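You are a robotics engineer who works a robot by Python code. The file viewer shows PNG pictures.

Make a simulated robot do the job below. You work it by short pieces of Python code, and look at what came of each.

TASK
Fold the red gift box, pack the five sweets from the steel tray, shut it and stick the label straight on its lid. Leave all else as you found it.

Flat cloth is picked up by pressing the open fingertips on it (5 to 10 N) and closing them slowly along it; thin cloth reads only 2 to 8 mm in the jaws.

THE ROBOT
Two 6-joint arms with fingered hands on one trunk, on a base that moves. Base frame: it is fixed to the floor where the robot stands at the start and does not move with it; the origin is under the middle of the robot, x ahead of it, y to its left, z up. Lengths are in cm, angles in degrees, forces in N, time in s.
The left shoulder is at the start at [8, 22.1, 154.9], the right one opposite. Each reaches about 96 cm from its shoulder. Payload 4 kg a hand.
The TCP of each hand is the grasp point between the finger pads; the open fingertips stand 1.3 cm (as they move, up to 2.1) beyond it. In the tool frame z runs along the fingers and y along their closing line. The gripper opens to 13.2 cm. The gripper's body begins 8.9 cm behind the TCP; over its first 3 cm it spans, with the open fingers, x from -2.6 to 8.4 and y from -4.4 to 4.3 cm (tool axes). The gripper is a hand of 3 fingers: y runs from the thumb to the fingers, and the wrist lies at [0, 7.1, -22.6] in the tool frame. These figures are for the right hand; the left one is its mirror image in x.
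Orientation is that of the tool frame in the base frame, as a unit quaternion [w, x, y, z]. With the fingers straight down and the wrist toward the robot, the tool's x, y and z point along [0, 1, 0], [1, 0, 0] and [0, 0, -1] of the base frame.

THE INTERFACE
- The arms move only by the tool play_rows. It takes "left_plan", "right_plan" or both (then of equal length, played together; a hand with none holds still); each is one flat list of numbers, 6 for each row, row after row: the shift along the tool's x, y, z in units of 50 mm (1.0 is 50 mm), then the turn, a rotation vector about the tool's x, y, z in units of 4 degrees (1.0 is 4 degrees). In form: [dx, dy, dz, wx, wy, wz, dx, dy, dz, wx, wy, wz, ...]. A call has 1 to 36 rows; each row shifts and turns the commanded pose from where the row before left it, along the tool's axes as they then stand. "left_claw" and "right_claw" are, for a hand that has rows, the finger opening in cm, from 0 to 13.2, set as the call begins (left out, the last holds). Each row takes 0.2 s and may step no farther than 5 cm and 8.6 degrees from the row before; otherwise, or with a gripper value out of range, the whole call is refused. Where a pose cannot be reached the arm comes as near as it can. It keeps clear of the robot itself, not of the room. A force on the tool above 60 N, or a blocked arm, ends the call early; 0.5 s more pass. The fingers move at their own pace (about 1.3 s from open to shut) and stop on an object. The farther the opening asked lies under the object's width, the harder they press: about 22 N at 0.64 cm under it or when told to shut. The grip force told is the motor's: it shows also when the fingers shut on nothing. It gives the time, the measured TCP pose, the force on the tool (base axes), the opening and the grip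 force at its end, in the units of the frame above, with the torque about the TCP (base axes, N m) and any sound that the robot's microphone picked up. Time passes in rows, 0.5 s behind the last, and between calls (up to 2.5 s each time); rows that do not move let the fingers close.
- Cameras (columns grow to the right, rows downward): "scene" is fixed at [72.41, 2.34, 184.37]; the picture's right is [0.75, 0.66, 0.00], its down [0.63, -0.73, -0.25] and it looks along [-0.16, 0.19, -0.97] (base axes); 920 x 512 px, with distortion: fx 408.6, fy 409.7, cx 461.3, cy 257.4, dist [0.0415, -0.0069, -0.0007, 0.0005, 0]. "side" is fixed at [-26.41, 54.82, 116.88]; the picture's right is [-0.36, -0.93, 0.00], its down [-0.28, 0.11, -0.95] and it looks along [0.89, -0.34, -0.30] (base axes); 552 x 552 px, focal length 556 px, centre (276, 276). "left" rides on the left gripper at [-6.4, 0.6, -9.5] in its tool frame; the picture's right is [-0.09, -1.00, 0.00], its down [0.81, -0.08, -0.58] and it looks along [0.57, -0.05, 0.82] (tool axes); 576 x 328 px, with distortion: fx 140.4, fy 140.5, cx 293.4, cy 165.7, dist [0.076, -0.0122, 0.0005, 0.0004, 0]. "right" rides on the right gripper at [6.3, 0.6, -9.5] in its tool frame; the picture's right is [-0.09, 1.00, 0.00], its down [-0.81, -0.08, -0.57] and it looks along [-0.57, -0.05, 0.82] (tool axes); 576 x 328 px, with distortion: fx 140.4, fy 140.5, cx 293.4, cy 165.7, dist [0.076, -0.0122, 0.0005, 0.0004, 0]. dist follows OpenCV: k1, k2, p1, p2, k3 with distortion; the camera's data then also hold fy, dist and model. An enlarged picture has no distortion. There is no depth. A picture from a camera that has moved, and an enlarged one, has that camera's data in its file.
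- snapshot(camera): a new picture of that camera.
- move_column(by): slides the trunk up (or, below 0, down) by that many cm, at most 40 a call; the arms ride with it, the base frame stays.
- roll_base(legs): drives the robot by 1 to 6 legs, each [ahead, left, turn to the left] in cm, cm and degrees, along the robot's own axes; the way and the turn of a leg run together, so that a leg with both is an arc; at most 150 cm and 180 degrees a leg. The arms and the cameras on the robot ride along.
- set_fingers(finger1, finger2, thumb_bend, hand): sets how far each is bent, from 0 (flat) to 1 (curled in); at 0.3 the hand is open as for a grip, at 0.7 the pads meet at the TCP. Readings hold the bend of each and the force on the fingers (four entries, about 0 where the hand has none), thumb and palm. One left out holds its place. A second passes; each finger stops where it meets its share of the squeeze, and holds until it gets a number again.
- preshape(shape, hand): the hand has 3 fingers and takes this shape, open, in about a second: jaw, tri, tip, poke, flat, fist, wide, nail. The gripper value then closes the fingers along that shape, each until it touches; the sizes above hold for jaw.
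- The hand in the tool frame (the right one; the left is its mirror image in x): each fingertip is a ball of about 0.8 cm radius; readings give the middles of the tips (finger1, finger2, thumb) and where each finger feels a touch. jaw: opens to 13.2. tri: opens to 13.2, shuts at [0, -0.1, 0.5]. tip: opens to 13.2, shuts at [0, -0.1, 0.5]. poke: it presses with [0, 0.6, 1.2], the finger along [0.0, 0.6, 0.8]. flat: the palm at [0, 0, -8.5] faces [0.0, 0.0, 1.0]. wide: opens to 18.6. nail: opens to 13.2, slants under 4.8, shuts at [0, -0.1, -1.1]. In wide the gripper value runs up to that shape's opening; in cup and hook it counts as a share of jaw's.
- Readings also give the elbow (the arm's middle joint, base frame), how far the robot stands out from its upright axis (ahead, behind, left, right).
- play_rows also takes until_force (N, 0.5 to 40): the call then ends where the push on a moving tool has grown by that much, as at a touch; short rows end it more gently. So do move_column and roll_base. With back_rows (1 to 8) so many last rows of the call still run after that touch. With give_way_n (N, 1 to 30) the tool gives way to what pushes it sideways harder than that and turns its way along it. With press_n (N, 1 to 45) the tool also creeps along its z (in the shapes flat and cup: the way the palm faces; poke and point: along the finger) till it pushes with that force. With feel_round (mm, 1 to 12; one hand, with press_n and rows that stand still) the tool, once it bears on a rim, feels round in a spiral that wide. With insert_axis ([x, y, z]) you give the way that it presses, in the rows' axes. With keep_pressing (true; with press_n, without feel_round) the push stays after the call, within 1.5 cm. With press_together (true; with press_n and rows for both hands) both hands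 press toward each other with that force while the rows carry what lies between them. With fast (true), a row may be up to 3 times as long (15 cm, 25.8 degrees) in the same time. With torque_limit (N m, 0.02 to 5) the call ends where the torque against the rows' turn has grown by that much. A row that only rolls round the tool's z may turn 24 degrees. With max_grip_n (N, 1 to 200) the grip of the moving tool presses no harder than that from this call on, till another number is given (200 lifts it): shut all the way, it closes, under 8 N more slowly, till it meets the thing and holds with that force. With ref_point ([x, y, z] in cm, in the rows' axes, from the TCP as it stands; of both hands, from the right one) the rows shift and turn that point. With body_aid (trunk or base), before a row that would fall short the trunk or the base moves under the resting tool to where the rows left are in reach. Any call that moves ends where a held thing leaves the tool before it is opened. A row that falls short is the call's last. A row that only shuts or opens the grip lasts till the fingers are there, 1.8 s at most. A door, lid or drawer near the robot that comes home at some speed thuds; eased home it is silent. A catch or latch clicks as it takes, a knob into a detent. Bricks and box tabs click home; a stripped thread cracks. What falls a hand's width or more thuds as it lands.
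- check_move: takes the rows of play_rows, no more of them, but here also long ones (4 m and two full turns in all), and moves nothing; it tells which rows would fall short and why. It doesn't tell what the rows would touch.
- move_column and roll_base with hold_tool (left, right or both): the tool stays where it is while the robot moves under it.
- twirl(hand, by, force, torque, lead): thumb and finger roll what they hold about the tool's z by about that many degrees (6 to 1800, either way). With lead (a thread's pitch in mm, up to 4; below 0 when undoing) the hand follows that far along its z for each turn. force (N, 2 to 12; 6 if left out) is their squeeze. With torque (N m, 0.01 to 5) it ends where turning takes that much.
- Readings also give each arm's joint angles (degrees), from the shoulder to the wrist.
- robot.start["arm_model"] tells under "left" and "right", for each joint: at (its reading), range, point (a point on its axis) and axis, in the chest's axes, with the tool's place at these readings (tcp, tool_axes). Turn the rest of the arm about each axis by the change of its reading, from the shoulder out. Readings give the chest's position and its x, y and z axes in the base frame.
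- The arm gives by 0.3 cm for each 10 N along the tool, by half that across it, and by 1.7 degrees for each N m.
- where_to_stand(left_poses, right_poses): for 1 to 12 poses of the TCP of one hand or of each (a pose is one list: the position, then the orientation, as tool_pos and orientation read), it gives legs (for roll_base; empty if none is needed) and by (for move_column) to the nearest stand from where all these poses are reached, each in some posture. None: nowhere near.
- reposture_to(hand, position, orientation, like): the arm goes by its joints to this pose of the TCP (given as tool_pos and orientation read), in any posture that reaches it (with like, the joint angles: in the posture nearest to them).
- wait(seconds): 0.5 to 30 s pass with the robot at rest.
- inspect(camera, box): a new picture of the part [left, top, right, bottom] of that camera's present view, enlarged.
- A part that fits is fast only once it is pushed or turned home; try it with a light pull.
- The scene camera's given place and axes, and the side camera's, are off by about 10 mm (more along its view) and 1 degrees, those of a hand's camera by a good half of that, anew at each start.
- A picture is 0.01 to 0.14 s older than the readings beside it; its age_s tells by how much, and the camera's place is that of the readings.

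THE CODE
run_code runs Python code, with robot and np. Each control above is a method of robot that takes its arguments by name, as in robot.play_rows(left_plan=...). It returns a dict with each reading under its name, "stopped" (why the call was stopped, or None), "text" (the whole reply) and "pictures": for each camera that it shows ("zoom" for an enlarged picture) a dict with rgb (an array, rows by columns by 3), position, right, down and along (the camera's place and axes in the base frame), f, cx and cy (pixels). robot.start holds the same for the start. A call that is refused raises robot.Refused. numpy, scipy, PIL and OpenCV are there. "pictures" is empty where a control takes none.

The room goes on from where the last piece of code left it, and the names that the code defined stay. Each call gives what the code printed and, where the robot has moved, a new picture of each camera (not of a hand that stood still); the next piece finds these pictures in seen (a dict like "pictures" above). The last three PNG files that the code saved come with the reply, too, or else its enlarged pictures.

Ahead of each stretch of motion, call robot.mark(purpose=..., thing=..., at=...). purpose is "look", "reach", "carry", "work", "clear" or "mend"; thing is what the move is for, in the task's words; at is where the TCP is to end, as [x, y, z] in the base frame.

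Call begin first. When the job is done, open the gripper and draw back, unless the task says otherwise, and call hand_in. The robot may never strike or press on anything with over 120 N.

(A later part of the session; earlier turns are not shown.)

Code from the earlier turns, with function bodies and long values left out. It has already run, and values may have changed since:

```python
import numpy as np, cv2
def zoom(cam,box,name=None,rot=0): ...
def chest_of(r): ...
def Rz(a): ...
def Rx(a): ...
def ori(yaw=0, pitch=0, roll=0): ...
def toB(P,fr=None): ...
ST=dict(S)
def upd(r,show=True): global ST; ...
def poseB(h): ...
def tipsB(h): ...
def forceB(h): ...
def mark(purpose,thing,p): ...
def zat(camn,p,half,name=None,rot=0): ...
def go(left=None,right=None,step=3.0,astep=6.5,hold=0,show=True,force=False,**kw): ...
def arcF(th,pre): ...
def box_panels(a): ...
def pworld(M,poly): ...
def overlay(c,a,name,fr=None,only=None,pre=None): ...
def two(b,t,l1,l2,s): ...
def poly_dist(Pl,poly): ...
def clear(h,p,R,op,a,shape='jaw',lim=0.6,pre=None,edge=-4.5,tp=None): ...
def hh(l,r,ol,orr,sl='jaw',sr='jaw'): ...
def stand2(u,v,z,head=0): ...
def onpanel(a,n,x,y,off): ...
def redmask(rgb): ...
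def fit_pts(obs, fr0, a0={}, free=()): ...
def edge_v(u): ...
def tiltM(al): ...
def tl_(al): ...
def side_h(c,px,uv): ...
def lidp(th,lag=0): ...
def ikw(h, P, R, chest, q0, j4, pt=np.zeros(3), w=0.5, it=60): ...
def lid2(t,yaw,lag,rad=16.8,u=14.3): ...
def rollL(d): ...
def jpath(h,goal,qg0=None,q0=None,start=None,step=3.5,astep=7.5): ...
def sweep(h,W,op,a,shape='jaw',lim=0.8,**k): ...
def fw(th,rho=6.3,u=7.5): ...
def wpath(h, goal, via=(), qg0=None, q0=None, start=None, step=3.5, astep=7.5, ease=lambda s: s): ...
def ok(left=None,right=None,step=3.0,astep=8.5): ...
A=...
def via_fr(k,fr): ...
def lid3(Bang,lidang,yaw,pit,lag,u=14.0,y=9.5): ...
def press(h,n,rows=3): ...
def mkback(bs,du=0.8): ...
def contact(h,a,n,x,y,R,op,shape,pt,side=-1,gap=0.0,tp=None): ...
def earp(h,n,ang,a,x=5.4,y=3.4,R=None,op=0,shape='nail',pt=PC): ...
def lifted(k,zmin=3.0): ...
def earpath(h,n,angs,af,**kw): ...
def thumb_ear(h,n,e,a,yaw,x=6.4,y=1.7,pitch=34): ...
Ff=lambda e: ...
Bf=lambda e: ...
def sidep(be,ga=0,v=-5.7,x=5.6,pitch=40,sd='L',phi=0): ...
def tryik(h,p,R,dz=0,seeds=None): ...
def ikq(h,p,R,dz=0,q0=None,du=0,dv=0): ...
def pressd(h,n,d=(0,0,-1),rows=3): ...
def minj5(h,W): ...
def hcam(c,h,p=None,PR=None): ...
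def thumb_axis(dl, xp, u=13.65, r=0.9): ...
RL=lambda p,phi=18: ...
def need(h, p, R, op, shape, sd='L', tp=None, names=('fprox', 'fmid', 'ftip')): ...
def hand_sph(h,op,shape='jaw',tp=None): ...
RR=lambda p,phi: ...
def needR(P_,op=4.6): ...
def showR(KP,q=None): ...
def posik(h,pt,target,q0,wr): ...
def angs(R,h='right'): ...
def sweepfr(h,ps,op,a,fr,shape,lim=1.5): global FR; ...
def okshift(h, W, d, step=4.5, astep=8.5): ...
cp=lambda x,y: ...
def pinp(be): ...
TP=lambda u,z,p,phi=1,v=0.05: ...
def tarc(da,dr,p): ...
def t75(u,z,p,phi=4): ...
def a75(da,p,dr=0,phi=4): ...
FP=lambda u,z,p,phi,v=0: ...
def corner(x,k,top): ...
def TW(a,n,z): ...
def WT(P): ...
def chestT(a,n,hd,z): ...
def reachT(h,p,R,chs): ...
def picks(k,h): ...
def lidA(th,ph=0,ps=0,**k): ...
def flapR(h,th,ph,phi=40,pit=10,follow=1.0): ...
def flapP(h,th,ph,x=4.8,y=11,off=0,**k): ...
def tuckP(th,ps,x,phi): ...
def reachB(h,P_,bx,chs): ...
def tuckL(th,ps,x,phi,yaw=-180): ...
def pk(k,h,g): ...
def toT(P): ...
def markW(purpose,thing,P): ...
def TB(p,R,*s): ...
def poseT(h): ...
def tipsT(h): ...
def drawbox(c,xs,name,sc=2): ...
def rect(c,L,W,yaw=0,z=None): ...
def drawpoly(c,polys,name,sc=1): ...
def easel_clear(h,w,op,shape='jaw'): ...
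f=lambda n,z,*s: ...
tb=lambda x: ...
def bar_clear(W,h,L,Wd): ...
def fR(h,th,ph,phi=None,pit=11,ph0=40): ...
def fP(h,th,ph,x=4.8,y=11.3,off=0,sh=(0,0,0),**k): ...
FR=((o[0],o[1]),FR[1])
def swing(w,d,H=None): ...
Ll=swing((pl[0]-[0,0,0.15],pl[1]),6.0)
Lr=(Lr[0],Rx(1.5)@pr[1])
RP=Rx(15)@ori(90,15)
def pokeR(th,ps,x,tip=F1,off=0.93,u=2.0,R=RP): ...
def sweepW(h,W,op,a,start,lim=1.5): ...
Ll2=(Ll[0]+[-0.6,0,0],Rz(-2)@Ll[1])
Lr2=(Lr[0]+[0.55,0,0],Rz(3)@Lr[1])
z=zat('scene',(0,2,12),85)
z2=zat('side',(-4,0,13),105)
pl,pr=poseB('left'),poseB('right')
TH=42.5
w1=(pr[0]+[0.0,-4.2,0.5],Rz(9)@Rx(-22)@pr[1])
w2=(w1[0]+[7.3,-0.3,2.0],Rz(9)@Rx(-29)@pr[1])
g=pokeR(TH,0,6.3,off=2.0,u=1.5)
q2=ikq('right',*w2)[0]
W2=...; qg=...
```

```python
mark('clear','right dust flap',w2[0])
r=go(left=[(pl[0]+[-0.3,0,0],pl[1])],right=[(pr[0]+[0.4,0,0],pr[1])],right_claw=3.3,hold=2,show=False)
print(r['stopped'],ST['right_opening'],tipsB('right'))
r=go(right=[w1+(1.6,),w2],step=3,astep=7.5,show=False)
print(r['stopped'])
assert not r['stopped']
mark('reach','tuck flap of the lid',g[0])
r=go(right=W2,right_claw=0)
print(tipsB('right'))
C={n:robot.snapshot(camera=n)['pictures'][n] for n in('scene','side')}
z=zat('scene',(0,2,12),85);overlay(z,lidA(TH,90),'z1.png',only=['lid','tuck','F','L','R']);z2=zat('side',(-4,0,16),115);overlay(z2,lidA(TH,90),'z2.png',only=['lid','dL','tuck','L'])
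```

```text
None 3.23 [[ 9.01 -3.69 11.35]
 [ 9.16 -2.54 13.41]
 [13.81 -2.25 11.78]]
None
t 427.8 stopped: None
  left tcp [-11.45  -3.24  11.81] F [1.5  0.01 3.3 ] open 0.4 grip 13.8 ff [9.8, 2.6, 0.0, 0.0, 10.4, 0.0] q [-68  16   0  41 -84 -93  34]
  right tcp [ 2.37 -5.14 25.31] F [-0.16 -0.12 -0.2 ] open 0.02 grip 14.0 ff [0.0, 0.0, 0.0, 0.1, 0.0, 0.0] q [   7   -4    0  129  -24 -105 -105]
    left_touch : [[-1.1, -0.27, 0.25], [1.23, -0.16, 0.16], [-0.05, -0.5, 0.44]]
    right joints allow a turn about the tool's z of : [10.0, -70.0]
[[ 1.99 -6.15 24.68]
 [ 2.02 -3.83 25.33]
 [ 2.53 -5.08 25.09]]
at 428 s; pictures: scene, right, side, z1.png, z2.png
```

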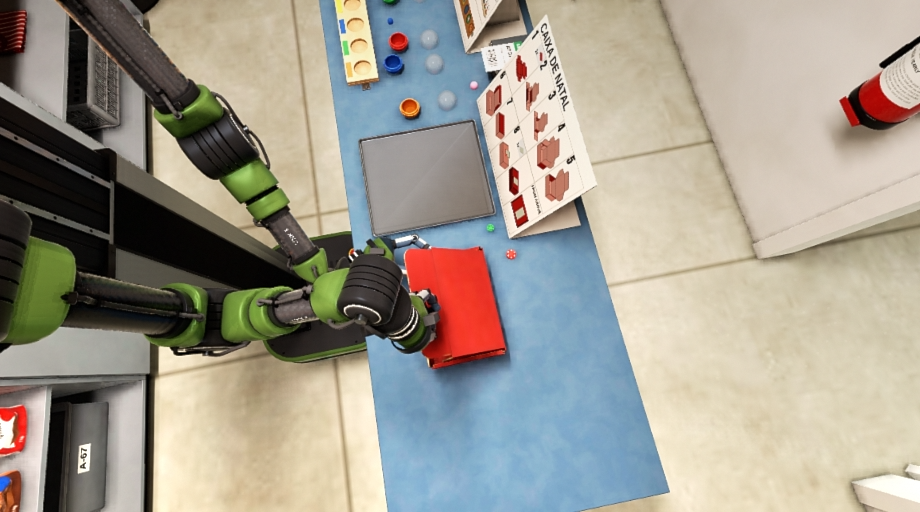

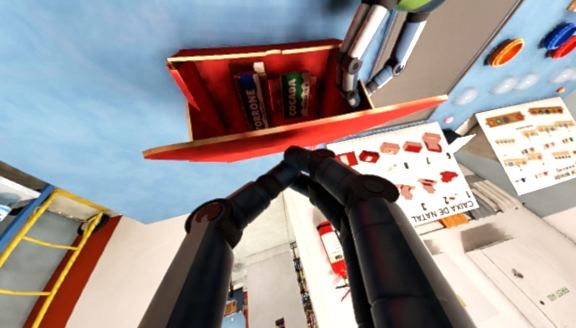

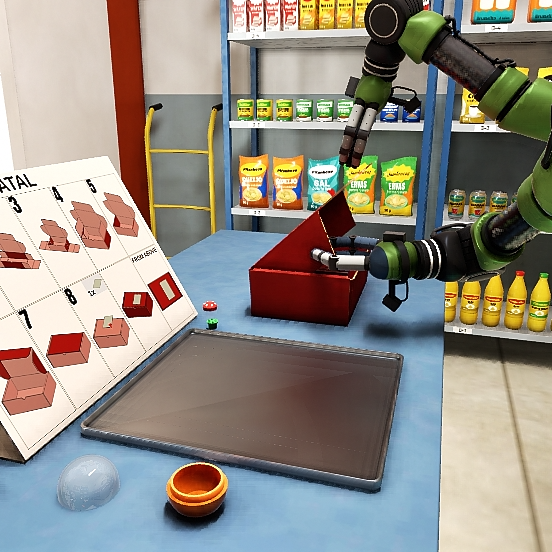

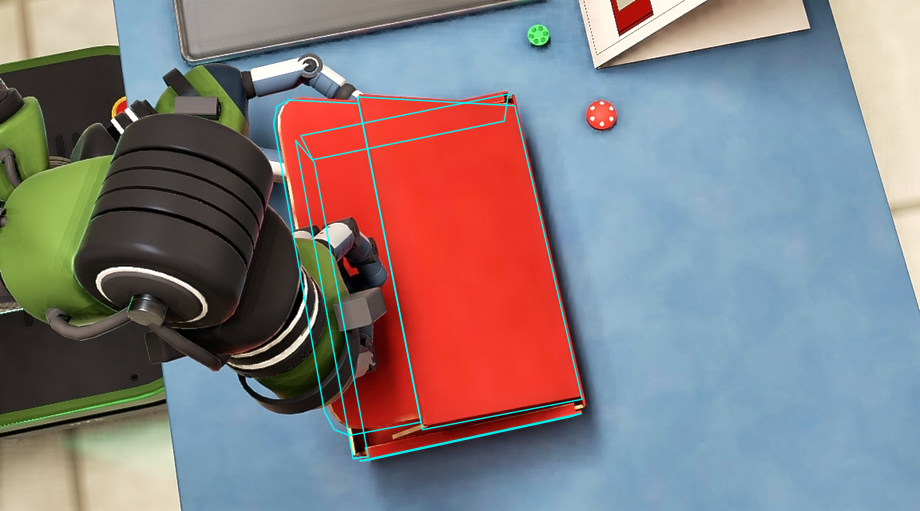

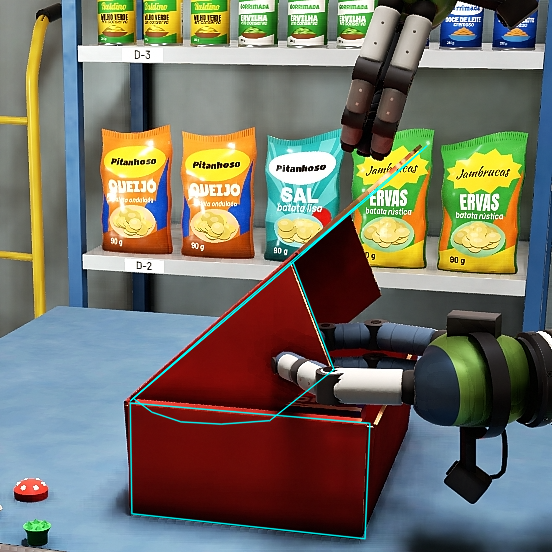

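```python
zr=hcam(zoom('right',[130,30,300,170],'z1.png'),'right');overlay(zr,lidA(43,88.5),'z2.png',only=['dR','R','tuck','F'])
zs=zat('scene',(12,-2,10),25,'z3.png')
p,R=poseB('right');TP=(tipsB('right')-p)@R;print(TP)
```

```text
[[ 1.14  0.28  0.43]
 [-1.27  0.25  0.39]
 [ 0.   -0.22  0.18]]
at 431 s; pictures: z1.png, z2.png, z3.png
```

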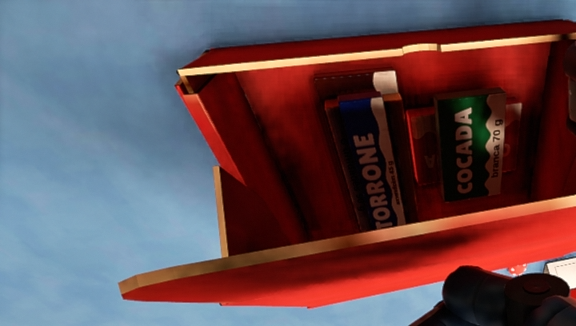

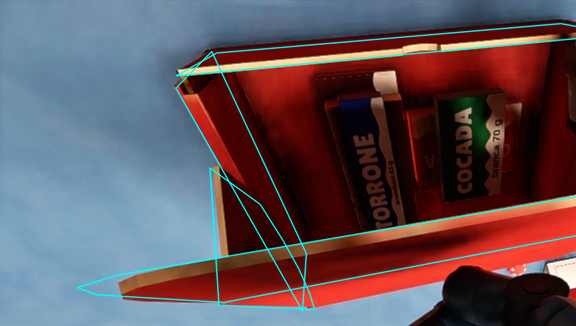

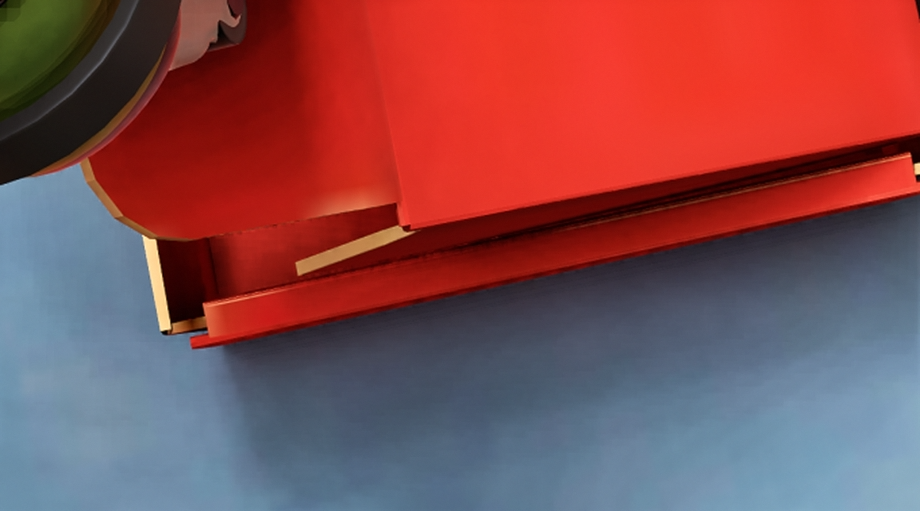

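```python
def poke(th,ps,xc,off=0.93,u=1.5,R=RP,tp=None,panel='tuck'):
    tp=TP if tp is None else tp
    M=box_panels(lidA(th,90,ps))[panel][0];Q=(tp@R.T)@M[:3,:3]   # tips' offsets in the panel's axes
    loc=np.array([u,xc-Q[:,1].mean(),-off-Q[:,2].max()])
    return (M[:3,:3]@loc+M[:3,3],R)
TH=43
W=[poke(TH,0,5.4,u=2.3)]+[poke(TH,ps_,xc,u=2.3) for ps_,xc in((14,5.3),(28,5.1),(42,5.0),(54,4.95),(66,5.1))]
print([w[0] for w in W])
mark('work','tuck flap of the lid',W[-1][0])
r=go(right=W,step=1.6,hold=2)
print(tipsB('right'))
C={n:robot.snapshot(camera=n)['pictures'][n] for n in('scene','side')}
z=zat('scene',(0,2,12),85);overlay(z,lidA(TH,90,66),'z1.png',only=['lid','tuck','F','L','R']);z2=zat('side',(-4,0,14),105);overlay(z2,lidA(TH,90,66),'z2.png',only=['lid','dL','tuck','L'])
```

```text
[array([ 2.3 , -5.8 , 24.55]), array([ 2.3 , -6.95, 23.57]), array([ 2.3 , -7.7 , 22.26]), array([ 2.3 , -8.16, 20.82]), array([ 2.3 , -8.24, 19.53]), array([ 2.3 , -8.31, 18.47])]
t 432.6 stopped: None
  left tcp [-11.55  -3.24  11.61] F [ 1.9  -0.69 -6.3 ] open 0.41 grip 13.9 ff [9.2, 2.9, 0.1, 0.0, 10.1, 0.0] q [-68  16   0  40 -84 -93  34]
  right tcp [ 2.31 -8.36 18.93] F [ 0.1 -0.3  6.5] open 0.02 grip 13.6 ff [0.0, 0.1, 0.0, 0.0, 0.0, 0.0] q [   8  -13    0  126  -22  -93 -100]
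    left_mean force : [1.26, -1.69, -5.63]
    left_touch : [[-1.09, -0.25, 0.31], [1.17, -0.06, 0.19], [-0.01, -0.53, 0.54]]
    right_mean force : [0.7, 0.59, 5.45]
    right joints allow a turn about the tool's z of : [30.0, -60.0]
[[ 1.92 -9.37 18.3 ]
 [ 1.97 -7.05 18.96]
 [ 2.47 -8.3  18.71]]
at 433 s; pictures: scene, right, side, z1.png, z2.png
```

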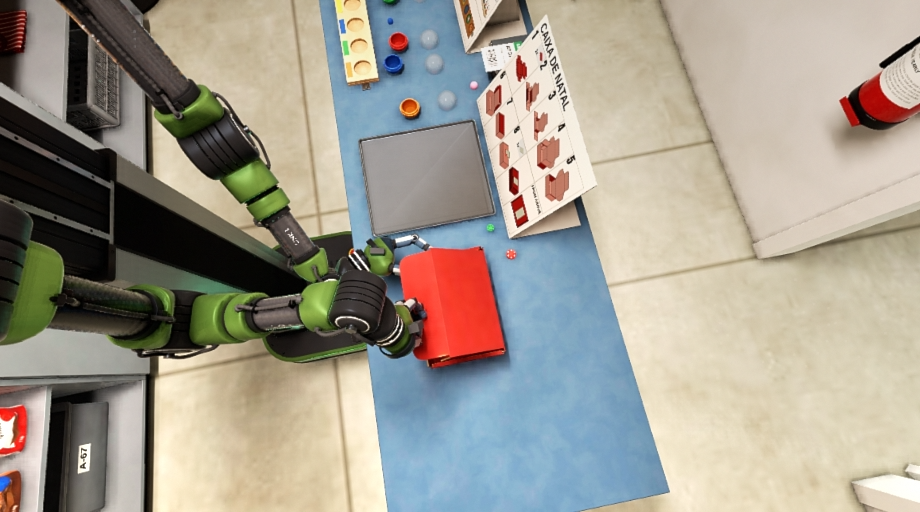

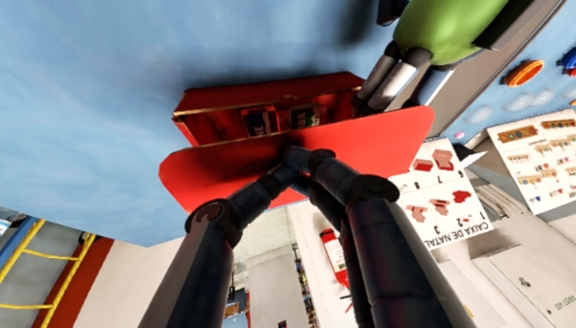

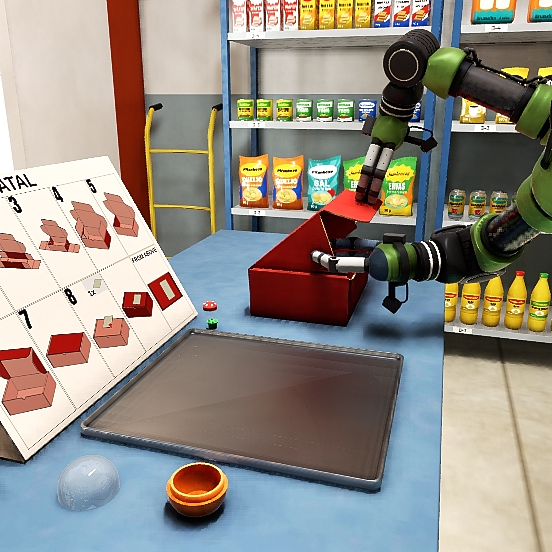

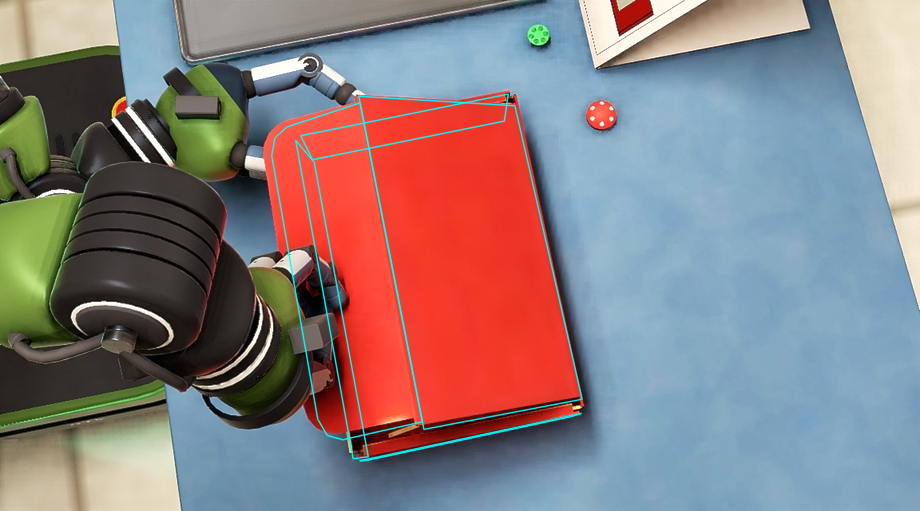

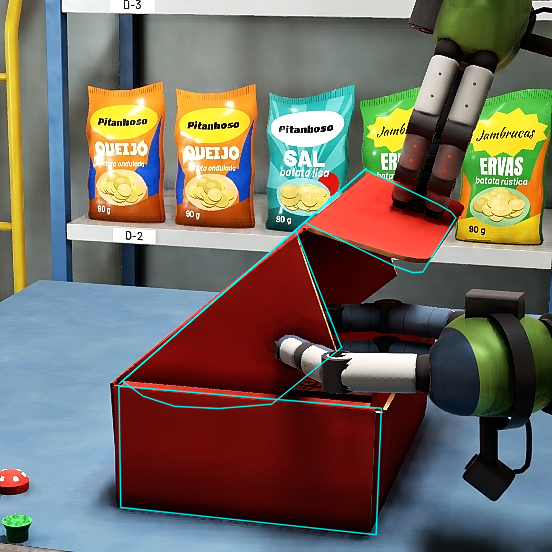

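```python
ch=chest_of(ST)
TPl=TP*np.array([-1,1,1])
def lidpress(th,y,u,R,off=0.93):
    M=box_panels(lidA(th,90,0))['lid'][0];Q=(TPl@R.T)@M[:3,:3];i=Q[:,2].argmax()
    loc=np.array([u,y,-off])-Q[i]
    return (M[:3,:3]@loc+M[:3,3],R)
for u in(-1,-4):
  for yaw in(-90,-115):
    for phi in(0,10):
      for pit in(15,30):
        R_=Rx(phi)@ori(yaw,pit);w=lidpress(42,2.0,u,R_)
        c=clear('left',*w,0.1,lidA(42,90,66),lim=2.5,edge=-30)
        Sx,N=hand_sph('left',0.1);Wp=Sx[:,:3]@w[1].T+w[0];M,poly=box_panels(lidA(42,90,66))['lid'];d=poly_dist((Wp-M[:3,3])@M[:3,:3],poly)-Sx[:,3]
        print(u,yaw,phi,pit,w[0],ikq('left',*w,q0=[-45,35,0,40,-40,-90,-30]),'cam',round(d[N=='cam'].min(),1),'prox',round(d[(N=='fprox')|(N=='tprox')].min(),1),hh(w,poke(30,100,5,u=2.3),.1,.1)[0])
```

```text
-1 -90 0 15 [-1.38  8.95 10.59] ([-42, 67, 0, -10, -17, -74, -40], -12, np.float64(5.8)) cam 3.3 prox 2.9 9.4
-1 -90 0 30 [-1.46  8.95 10.48] ([-38, 56, 0, 11, -8, -73, -49], 9, np.float64(3.9)) cam 2.6 prox 1.7 10.3
-1 -90 10 15 [-1.38  8.87 10.78] ([-44, 66, 0, -10, -24, -69, -32], -12, np.float64(3.3)) cam 1.3 prox 2.6 7.6
-1 -90 10 30 [-1.46  8.89 10.67] ([-40, 53, 0, 13, -15, -66, -42], 11, np.float64(0.1)) cam 0.7 prox 1.6 8.8
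-1 -115 0 15 [-0.86  9.   10.59] ([-42, 64, 0, -2, -23, -71, -63], -4, np.float64(6.3)) cam 4.4 prox 3.5 11.6
-1 -115 0 30 [-0.93  9.04 10.48] ([-37, 54, 0, 16, -9, -72, -74], 14, np.float64(5.8)) cam 4.4 prox 3.4 13.4
-1 -115 10 15 [-0.86  8.93 10.79] ([-45, 63, 0, -3, -32, -66, -54], -5, np.float64(3.8)) cam 2.5 prox 2.7 7.5
-1 -115 10 30 [-0.93  8.98 10.69] ([-39, 50, 0, 23, -16, -69, -69], 21, np.float64(2.5)) cam 2.8 prox 3.3 11.2
-4 -90 0 15 [-4.38  8.95 10.59] ([-40, 66, 0, -8, -18, -75, -42], -10, np.float64(4.2)) cam 3.3 prox 2.9 10.6
-4 -90 0 30 [-4.46  8.95 10.48] ([-36, 54, 0, 14, -8, -74, -51], 12, np.float64(2.4)) cam 2.6 prox 1.7 12.0
-4 -90 10 15 [-4.38  8.87 10.78] ([-42, 61, 0, 0, -25, -73, -35], -2, np.float64(2.0)) cam 1.3 prox 2.6 8.3
-4 -90 10 30 [-4.46  8.89 10.67] ([-38, 42, 0, 36, -14, -77, -48], 34, np.float64(0.0)) cam 0.7 prox 1.6 10.7
-4 -115 0 15 [-3.86  9.   10.59] ([-40, 59, 0, 7, -24, -74, -66], 5, np.float64(5.2)) cam 4.4 prox 3.5 12.0
-4 -115 0 30 [-3.93  9.04 10.48] ([-35, 50, 0, 23, -9, -75, -77], 21, np.float64(3.8)) cam 4.4 prox 3.4 14.0
-4 -115 10 15 [-3.86  8.93 10.79] ([-43, 48, 0, 27, -30, -78, -63], 25, np.float64(1.9)) cam 2.5 prox 2.7 7.9
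-4 -115 10 30 [-3.93  8.98 10.69] ([-37, 53, 0, 14, -18, -63, -69], 12, np.float64(0.4)) cam 2.8 prox 3.3 12.3
at 433 s; pictures: none, as the robot has not moved
```

```python
pl,pr=poseB('left'),poseB('right')
aN=lidA(41,89,64)
for yaw,phi,pit,u in((-103,12,32,-4),(-105,14,35,-3.5),(-110,16,35,-3),(-100,10,38,-3)):
    RH=Rx(phi)@ori(yaw,pit);w=lidpress(41,2.0,u,RH)
    Sx,N=hand_sph('left',0.1);Wp=Sx[:,:3]@w[1].T+w[0];M,poly=box_panels(aN)['lid'];d=poly_dist((Wp-M[:3,3])@M[:3,:3],poly)-Sx[:,3]
    print(yaw,phi,pit,u,w[0],ikq('left',*w,q0=[-38,42,0,36,-14,-77,-48]),{n:round(d[N==n].min(),1) for n in('cam','ttip','tprox','fmid','fprox','palm')},hh(w,poke(30,100,5,u=2.3),.1,.1)[0])
```

```text
-103 12 32 -4 [-4.2   8.92 10.69] ([-37, 43, 0, 34, -15, -71, -60], 32, np.float64(0.0)) {'cam': np.float64(1.5), 'ttip': np.float64(0.8), 'tprox': np.float64(2.6), 'fmid': np.float64(1.2), 'fprox': np.float64(3.3), 'palm': np.float64(5.7)} 11.5
-105 14 35 -3.5 [-3.66  8.92 10.71] ([-37, 41, 0, 36, -14, -69, -63], 34, np.float64(0.0)) {'cam': np.float64(1.2), 'ttip': np.float64(0.9), 'tprox': np.float64(2.6), 'fmid': np.float64(1.2), 'fprox': np.float64(3.2), 'palm': np.float64(5.6)} 11.6
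-110 16 35 -3 [-3.06  8.91 10.75] ([-38, 42, 0, 35, -16, -66, -66], 33, np.float64(0.0)) {'cam': np.float64(1.4), 'ttip': np.float64(0.9), 'tprox': np.float64(3.1), 'fmid': np.float64(1.1), 'fprox': np.float64(3.1), 'palm': np.float64(6.0)} 11.0
-100 10 38 -3 [-3.28  8.93 10.6 ] ([-36, 44, 0, 31, -8, -68, -61], 29, np.float64(0.0)) {'cam': np.float64(1.3), 'ttip': np.float64(0.7), 'tprox': np.float64(1.9), 'fmid': np.float64(1.4), 'fprox': np.float64(3.5), 'palm': np.float64(5.1)} 12.4
at 433 s; pictures: none, as the robot has not moved
```

```python
RH=Rx(16)@ori(-110,35)
gH=lidpress(41,2.0,-3,RH);gH0=(gH[0]+[0,0.2,1.6],RH)
aN=lidA(41,89,67)
w1=(pl[0]+[-0.2,-4.3,0.3],Rz(-6)@pl[1])
w2=(w1[0]+[-8.2,-0.3,1.5],Rz(-14)@Rx(-8)@pl[1])
q2=ikq('left',*w2)[0];print(ikq('left',*w1),q2)
W2,qg=wpath('left',gH0,via=[(-20.5,-3,17.5),(-17,4.5,19),(-9,8.8,16.5)],q0=q2,start=w2,qg0=np.array([-38,42,0,35,-16,-66,-66.]))
print(len(W2),qg)
print(sweepW('left',[w1,w2],3.2,aN,pl,2),sweepW('left',W2,3.2,aN,w2,2.5),sweepW('left',W2,0.2,aN,w2,2.5))
print(ok(left=[w1,w2]+W2),minj5('left',[w1,w2]+W2),min(hh(w[:2],pr,3.2,.1) for w in W2))
```

```text
([-72, 8, 0, 53, -85, -92, 30], 23, np.float64(0.0)) [-63, -13, 0, 84, -84, -76, 13]
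12 [-37.59  41.04   0.    39.47 -15.38 -70.07 -67.32]
{'F': ('fmid', 1.5, 0), 'tuck': ('fmid', 0.8, 5), 'dL': ('ttip', 1.3, 0), 'sL': ('ftip', 2.0, 6), 'iL': ('ftip', 2.0, 6)} {'lid': ('cam', 1.4, 33), 'dL': ('cam', 1.4, 33), 'tuck': ('cam', 2.2, 30), 'B': ('ttip', 2.1, 39)} {'lid': ('ftip', 1.3, 39), 'dL': ('cam', 1.4, 33), 'tuck': ('cam', 2.2, 30)}
(True, 'every row is in reach') (np.float64(70.1), np.float64(13.3), 17) (8.6, 'housing', 'housing')
at 433 s; pictures: scene, side
```

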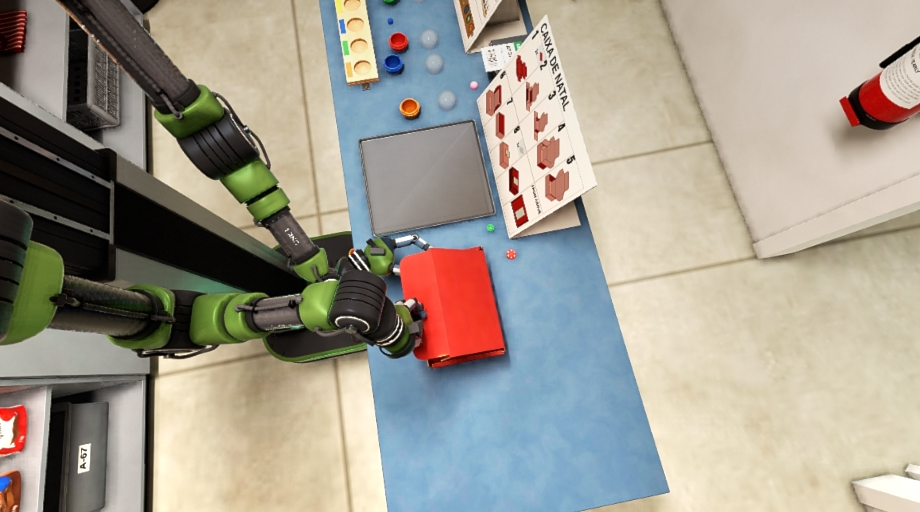

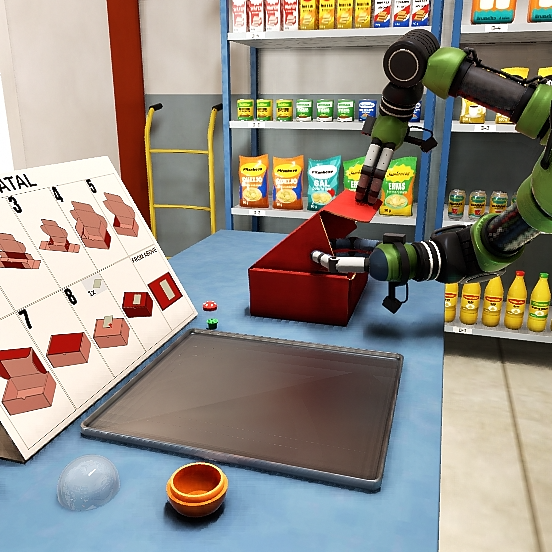

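```python
r=go(right=[(pr[0]+[0,0.55,-1.2],RP)],step=0.7,hold=2)
mark('clear','left dust flap',w2[0])
r=robot.play_rows(left_plan=[0.]*18,left_claw=3.2);upd(r)
print(tipsB('right'),tipsB('left'))
C={n:robot.snapshot(camera=n)['pictures'][n] for n in('scene','side')}
z=zat('scene',(0,2,12),85);overlay(z,lidA(40,90,62),'z1.png',only=['lid','tuck','F','L','R']);z2=zat('side',(-4,0,14),105);overlay(z2,lidA(40,90,62),'z2.png',only=['lid','dL','tuck','L'])
```

```text
t 433.5 stopped: None
  left tcp [-11.58  -3.2   11.7 ] F [ 2.44  0.6  -5.5 ] open 0.37 grip 14.5 ff [8.9, 2.9, 0.1, 0.1, 9.6, 0.1] q [-67  16   0  40 -84 -93  34]
  right tcp [ 2.34 -7.84 17.77] F [-2.49 -2.02  7.4 ] open 0.02 grip 13.9 ff [0.0, 12.9, 0.0, 0.0, 0.0, 0.0] q [  8 -13   0 123 -23 -91 -99]
    left_mean force : [1.8, -0.62, -5.7]
    left_touch : [[-1.03, -0.21, 0.28], [1.18, -0.06, 0.19], [-0.03, -0.54, 0.49]]
    right_mean force : [-2.81, -1.29, 6.94]
    right_touch : [None, [-1.22, 0.08, 0.9], None]
    right joints allow a turn about the tool's z of : [30.0, -60.0]
t 436.1 stopped: None
  left tcp [-11.58  -3.2   11.72] F [-0.72 -0.54  0.1 ] open 3.22 grip 0.0 ff [0.0, 0.0, 0.1, 0.0, 0.0, 0.0] q [-67  16   0  40 -84 -93  34]
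  right tcp [ 2.37 -7.97 17.64] F [-0.08 -3.2   3.  ] open 0.02 grip 13.5 ff [0.0, 0.0, 0.0, 0.0, 0.0, 0.0] q [  8 -13   0 123 -23 -91 -99]
    left_mean force : [0.37, -0.01, -1.34]
    right_mean force : [-2.79, -1.98, 4.63]
    left joints allow a turn about the tool's z of : [20.0, -140.0]
[[ 1.99 -8.98 17.01]
 [ 2.   -6.78 17.66]
 [ 2.54 -7.91 17.42]] [[ -9.12  -3.29  10.6 ]
 [ -9.14  -3.11  12.91]
 [-13.95  -2.28  11.64]]
at 436 s; pictures: scene, right, left, side, z1.png, z2.png
```

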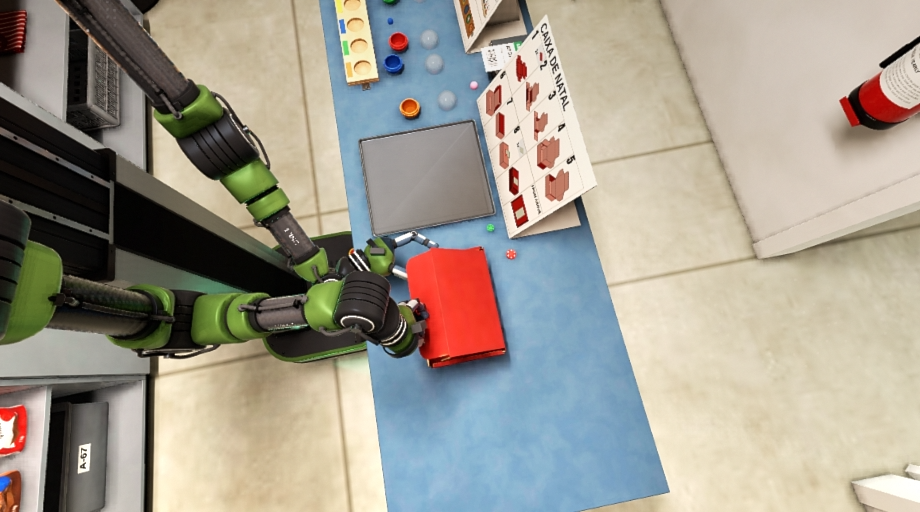

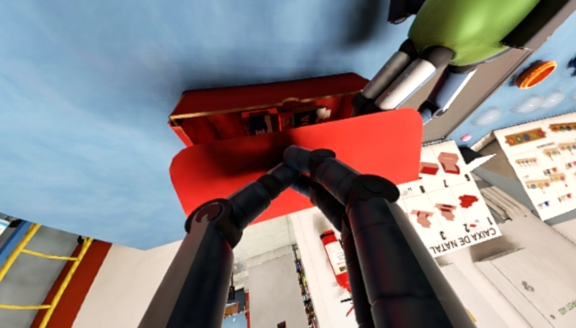

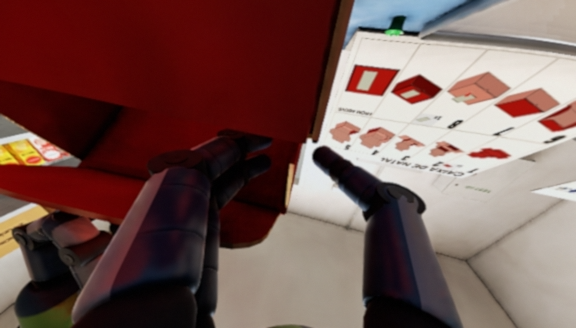

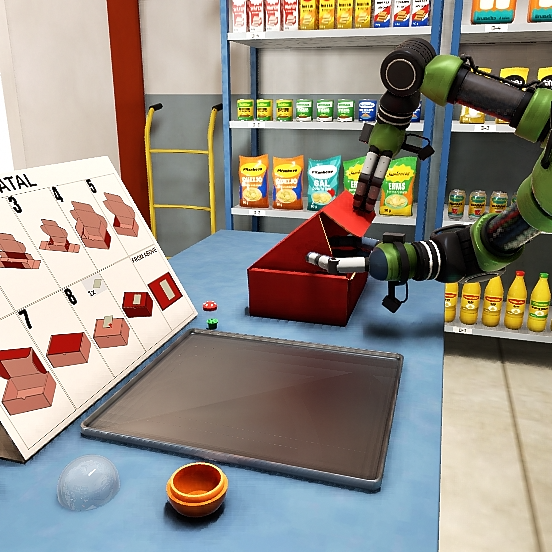

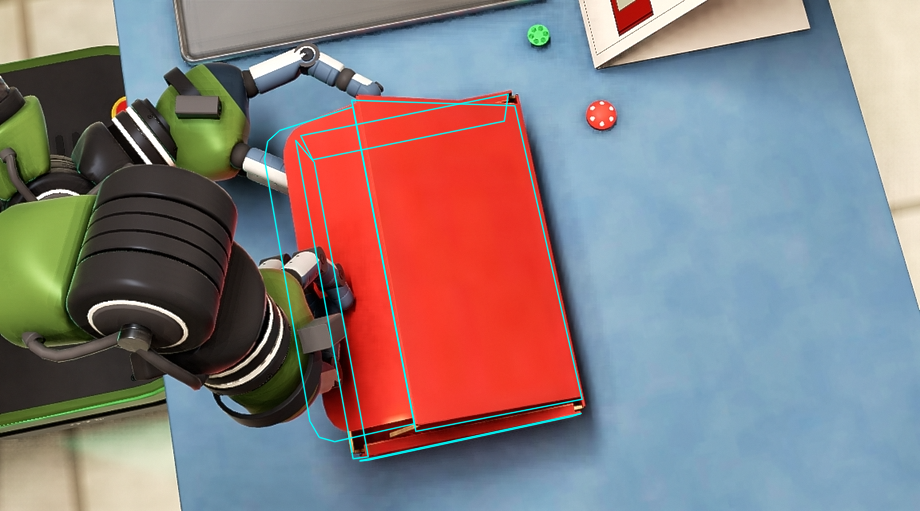

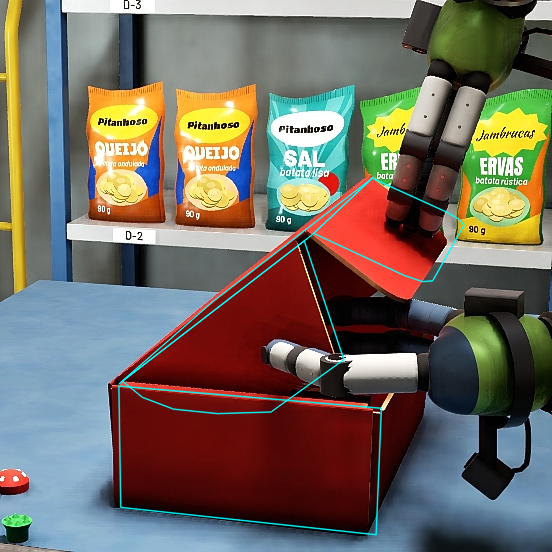

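```python
zs=zat('side',(-11,-2,12),62,'z1.png')
zc=zat('scene',(0,0,12),62,'z2.png')
zl=zoom('left',[100,120,340,280],'z3.png')
```

```text
at 436 s; pictures: z1.png, z2.png, z3.png
```

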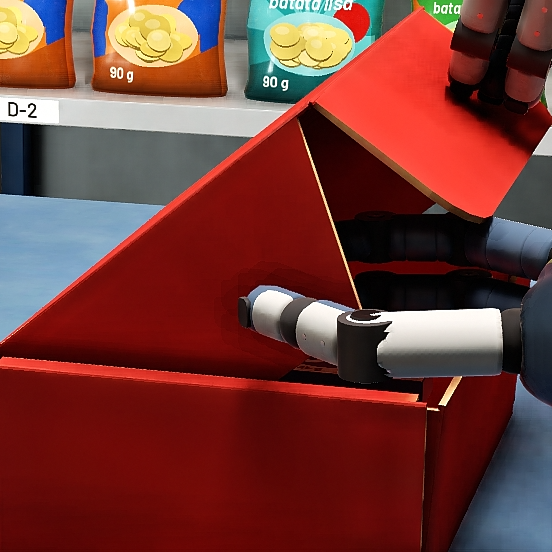

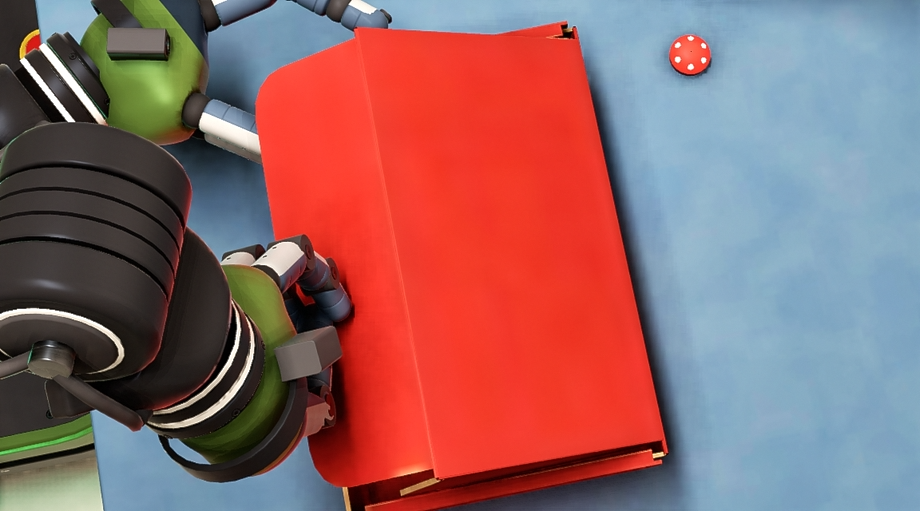

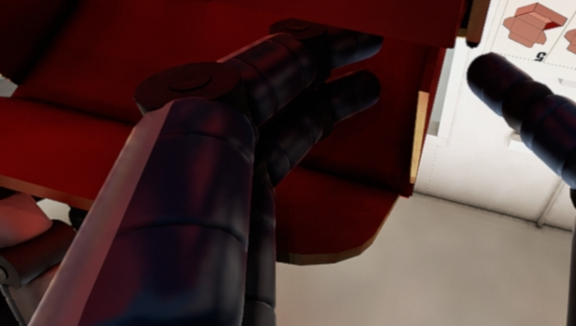

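```python
obs=[(zc,('lid',-11.6,16.05,-0.125),(356,28)),(zc,('lid',11.6,16.05,-0.125),(438,481)),
     (zc,('L',-8.25,8.35,-0.125),(567,23)),(zc,('R',8.25,8.35,-0.125),(662,463)),
     (zc,('B',-12.35,8.1,-0.125),(578,28)),(zc,('B',12.35,8.1,-0.125),(667,454)),
     (zs,('lid',-11.6,16.05,-0.125),(311,103)),(zs,('lid',11.6,16.05,-0.125),(420,9)),
     (zs,('L',-8.25,-8.35,-0.125),(426,408)),(zs,('F',-12.35,-8.1,-0.125),(439,409)),
     (zs,('tuck',-9.4,7.45,-0.125),(492,217)),(zc,('tuck',-9.4,7.45,-0.125),(256,103))]
fr,a=fit_pts(obs,FR,dict(A,B=86.5,lid=52,dL=89,dR=89,tuck=75),free=('B','lid','tuck','F'))
print(toB(np.array([*fr[0],82])),fr[1]-FR[1],'theta',180-a['B']-a['lid'])
overlay(zs,a,'z1.png',fr=fr,only=['lid','tuck','L','F','dL']);overlay(zc,a,'z2.png',fr=fr,only=['lid','tuck','L','R','B'])
```

```text
fit [61.8  12.19] -38.18 {'B': 86.8, 'F': 87.5, 'lid': 52.9, 'FL': 90.0, 'FR': 90.0, 'dR': 89.0, 'BR': 90.0, 'BL': 90.0, 'L': 90.0, 'iL': 180.0, 'R': 90.0, 'iR': 180.0, 'dL': 89.0, 'tuck': 74.4} res 0.29
[-0.21  0.19  0.  ] -0.9174873239061156 theta 40.24444015004243
at 436 s; pictures: z1.png, z2.png
```

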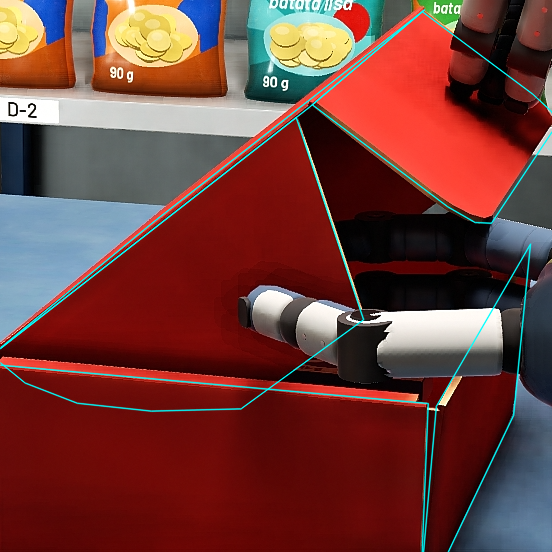

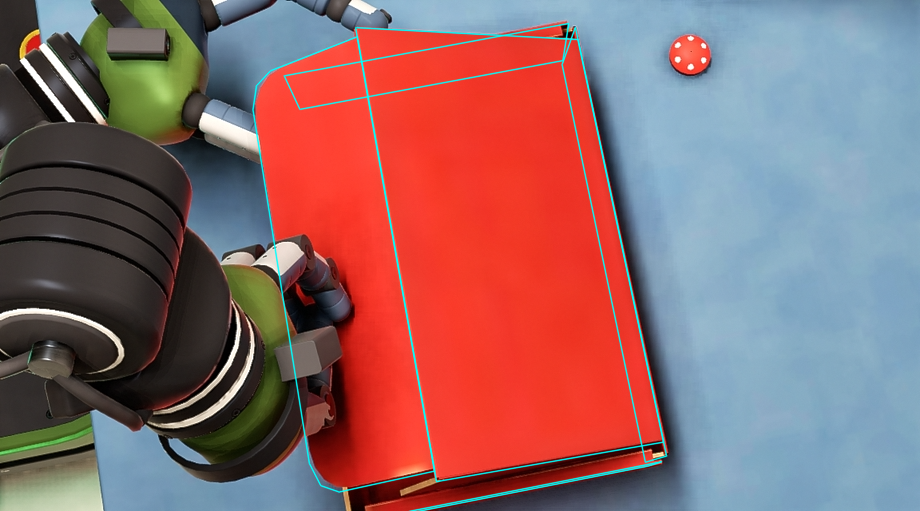

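```python
FR=fr;ch=chest_of(ST)
pl,pr=poseB('left'),poseB('right')
aN=lidA(40.2,89,74.5)
print(clear('left',*pl,3.2,aN,lim=2,edge=-30))
gH=lidpress(40.2,2.0,-3,RH);gH0=(gH[0]+[0,0.2,1.6],RH)
w1=(pl[0]+[-0.3,-4.2,-0.2],Rz(-8)@Rx(2)@pl[1])
w2=(w1[0]+[-7.8,0.0,0.1],Rz(-16)@pl[1])
q2=ikq('left',*w2)[0];print(ikq('left',*w1),q2)
W2,qg=wpath('left',gH0,via=[(-21.5,-3,16.5),(-17.5,4.5,19.3),(-9,9,16.8)],q0=q2,start=w2,qg0=np.array([-38,42,0,35,-16,-66,-66.]))
print(len(W2),qg)
print(sweepW('left',[w1,w2],3.2,aN,pl,2),sweepW('left',W2,3.2,aN,w2,2.5),sweepW('left',W2,0.2,aN,w2,2.5))
print(ok(left=[w1,w2]+W2),minj5('left',[w1,w2]+W2),min(hh(w[:2],pr,3.2,.1) for w in W2))
```

```text
{'F': ('fprox', 1.5), 'tuck': ('fprox', -0.2), 'dL': ('ttip', 1.0)}
([-71, 8, 0, 50, -88, -90, 33], 25, np.float64(0.0)) [-62, -10, 0, 71, -95, -75, 29]
13 [-37.15  41.8    0.    37.76 -15.2  -68.85 -68.45]
{'F': ('fmid', 1.2, 3), 'tuck': ('fprox', -0.1, 0), 'dL': ('ttip', 1.1, 0), 'sL': ('ftip', 1.2, 7), 'iL': ('ftip', 1.2, 7), 'FL': ('ftip', 1.5, 7), 'L': ('ftip', 1.2, 7)} {'lid': ('cam', 1.4, 33), 'dL': ('cam', 1.4, 33), 'tuck': ('cam', 2.0, 32), 'B': ('ttip', 2.1, 41)} {'lid': ('ftip', 1.3, 41), 'dL': ('cam', 1.4, 33), 'tuck': ('cam', 2.0, 32), 'B': ('ttip', 2.5, 41)}
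(True, 'every row is in reach') (np.float64(68.9), np.float64(12.7), 18) (7.7, 'housing', 'housing')
at 436 s; pictures: scene, side
```

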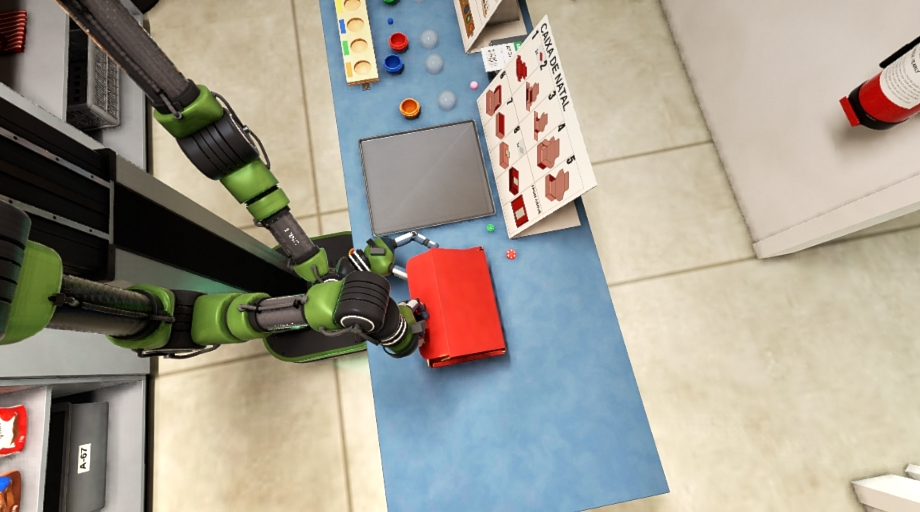

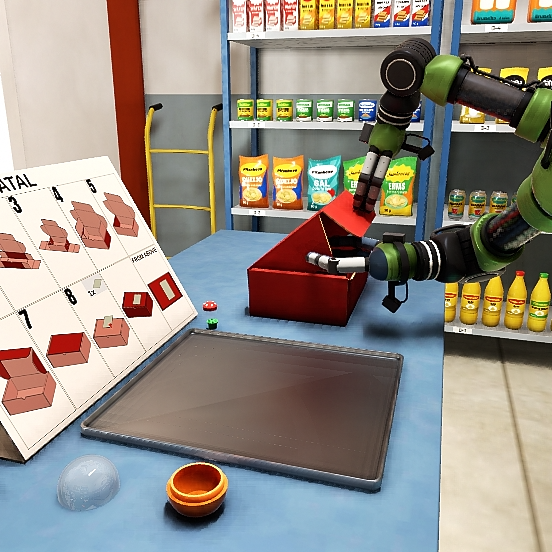

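```python
w1=(w1[0]-[0,0,0.25],w1[1]);w0=(pl[0]+[0,-1.2,-0.4],Rz(-2)@Rx(1)@pl[1])
r=go(left=[w0,w1+(1.6,),w2],step=2.8,astep=7.5,show=False);print(r['stopped'],forceB('left'),forceB('right'))
assert not r['stopped']
mark('reach','gift box, to steady it at the hinge',gH[0])
r=go(left=W2,left_claw=0)
print(tipsB('left'),tipsB('right'))
C={n:robot.snapshot(camera=n)['pictures'][n] for n in('scene','side')}
z=zat('scene',(0,2,12),75);overlay(z,aN,'z1.png',only=['lid','tuck','F','L','R']);z2=zat('side',(-4,0,12),95);overlay(z2,aN,'z2.png',only=['lid','dL','tuck','L'])
```

```text
None [ 0.2 -0.1 -0.5] [-0.37 -3.09  4.4 ]
t 444.8 stopped: None
  left tcp [-3.05  8.96 12.37] F [-0.12  0.16 -0.1 ] open 0.01 grip 14.3 ff [0.0, 0.0, 0.0, 0.0, 0.0, 0.1] q [-38  40   0  42 -15 -71 -69]
  right tcp [ 2.81 -8.06 17.53] F [-0.49 -2.29  3.4 ] open 0.02 grip 13.9 ff [0.1, 0.1, 0.0, 0.0, 0.1, 0.0] q [  8 -13   0 123 -23 -91 -99]
    left joints allow a turn about the tool's z of : [80.0, -20.0]
[[-3.03  7.77 11.87]
 [-2.15  9.96 12.5 ]
 [-3.14  9.06 12.05]] [[ 2.44 -9.08 16.9 ]
 [ 2.46 -6.85 17.48]
 [ 2.97 -8.   17.31]]
at 445 s; pictures: scene, left, side, z1.png, z2.png
```

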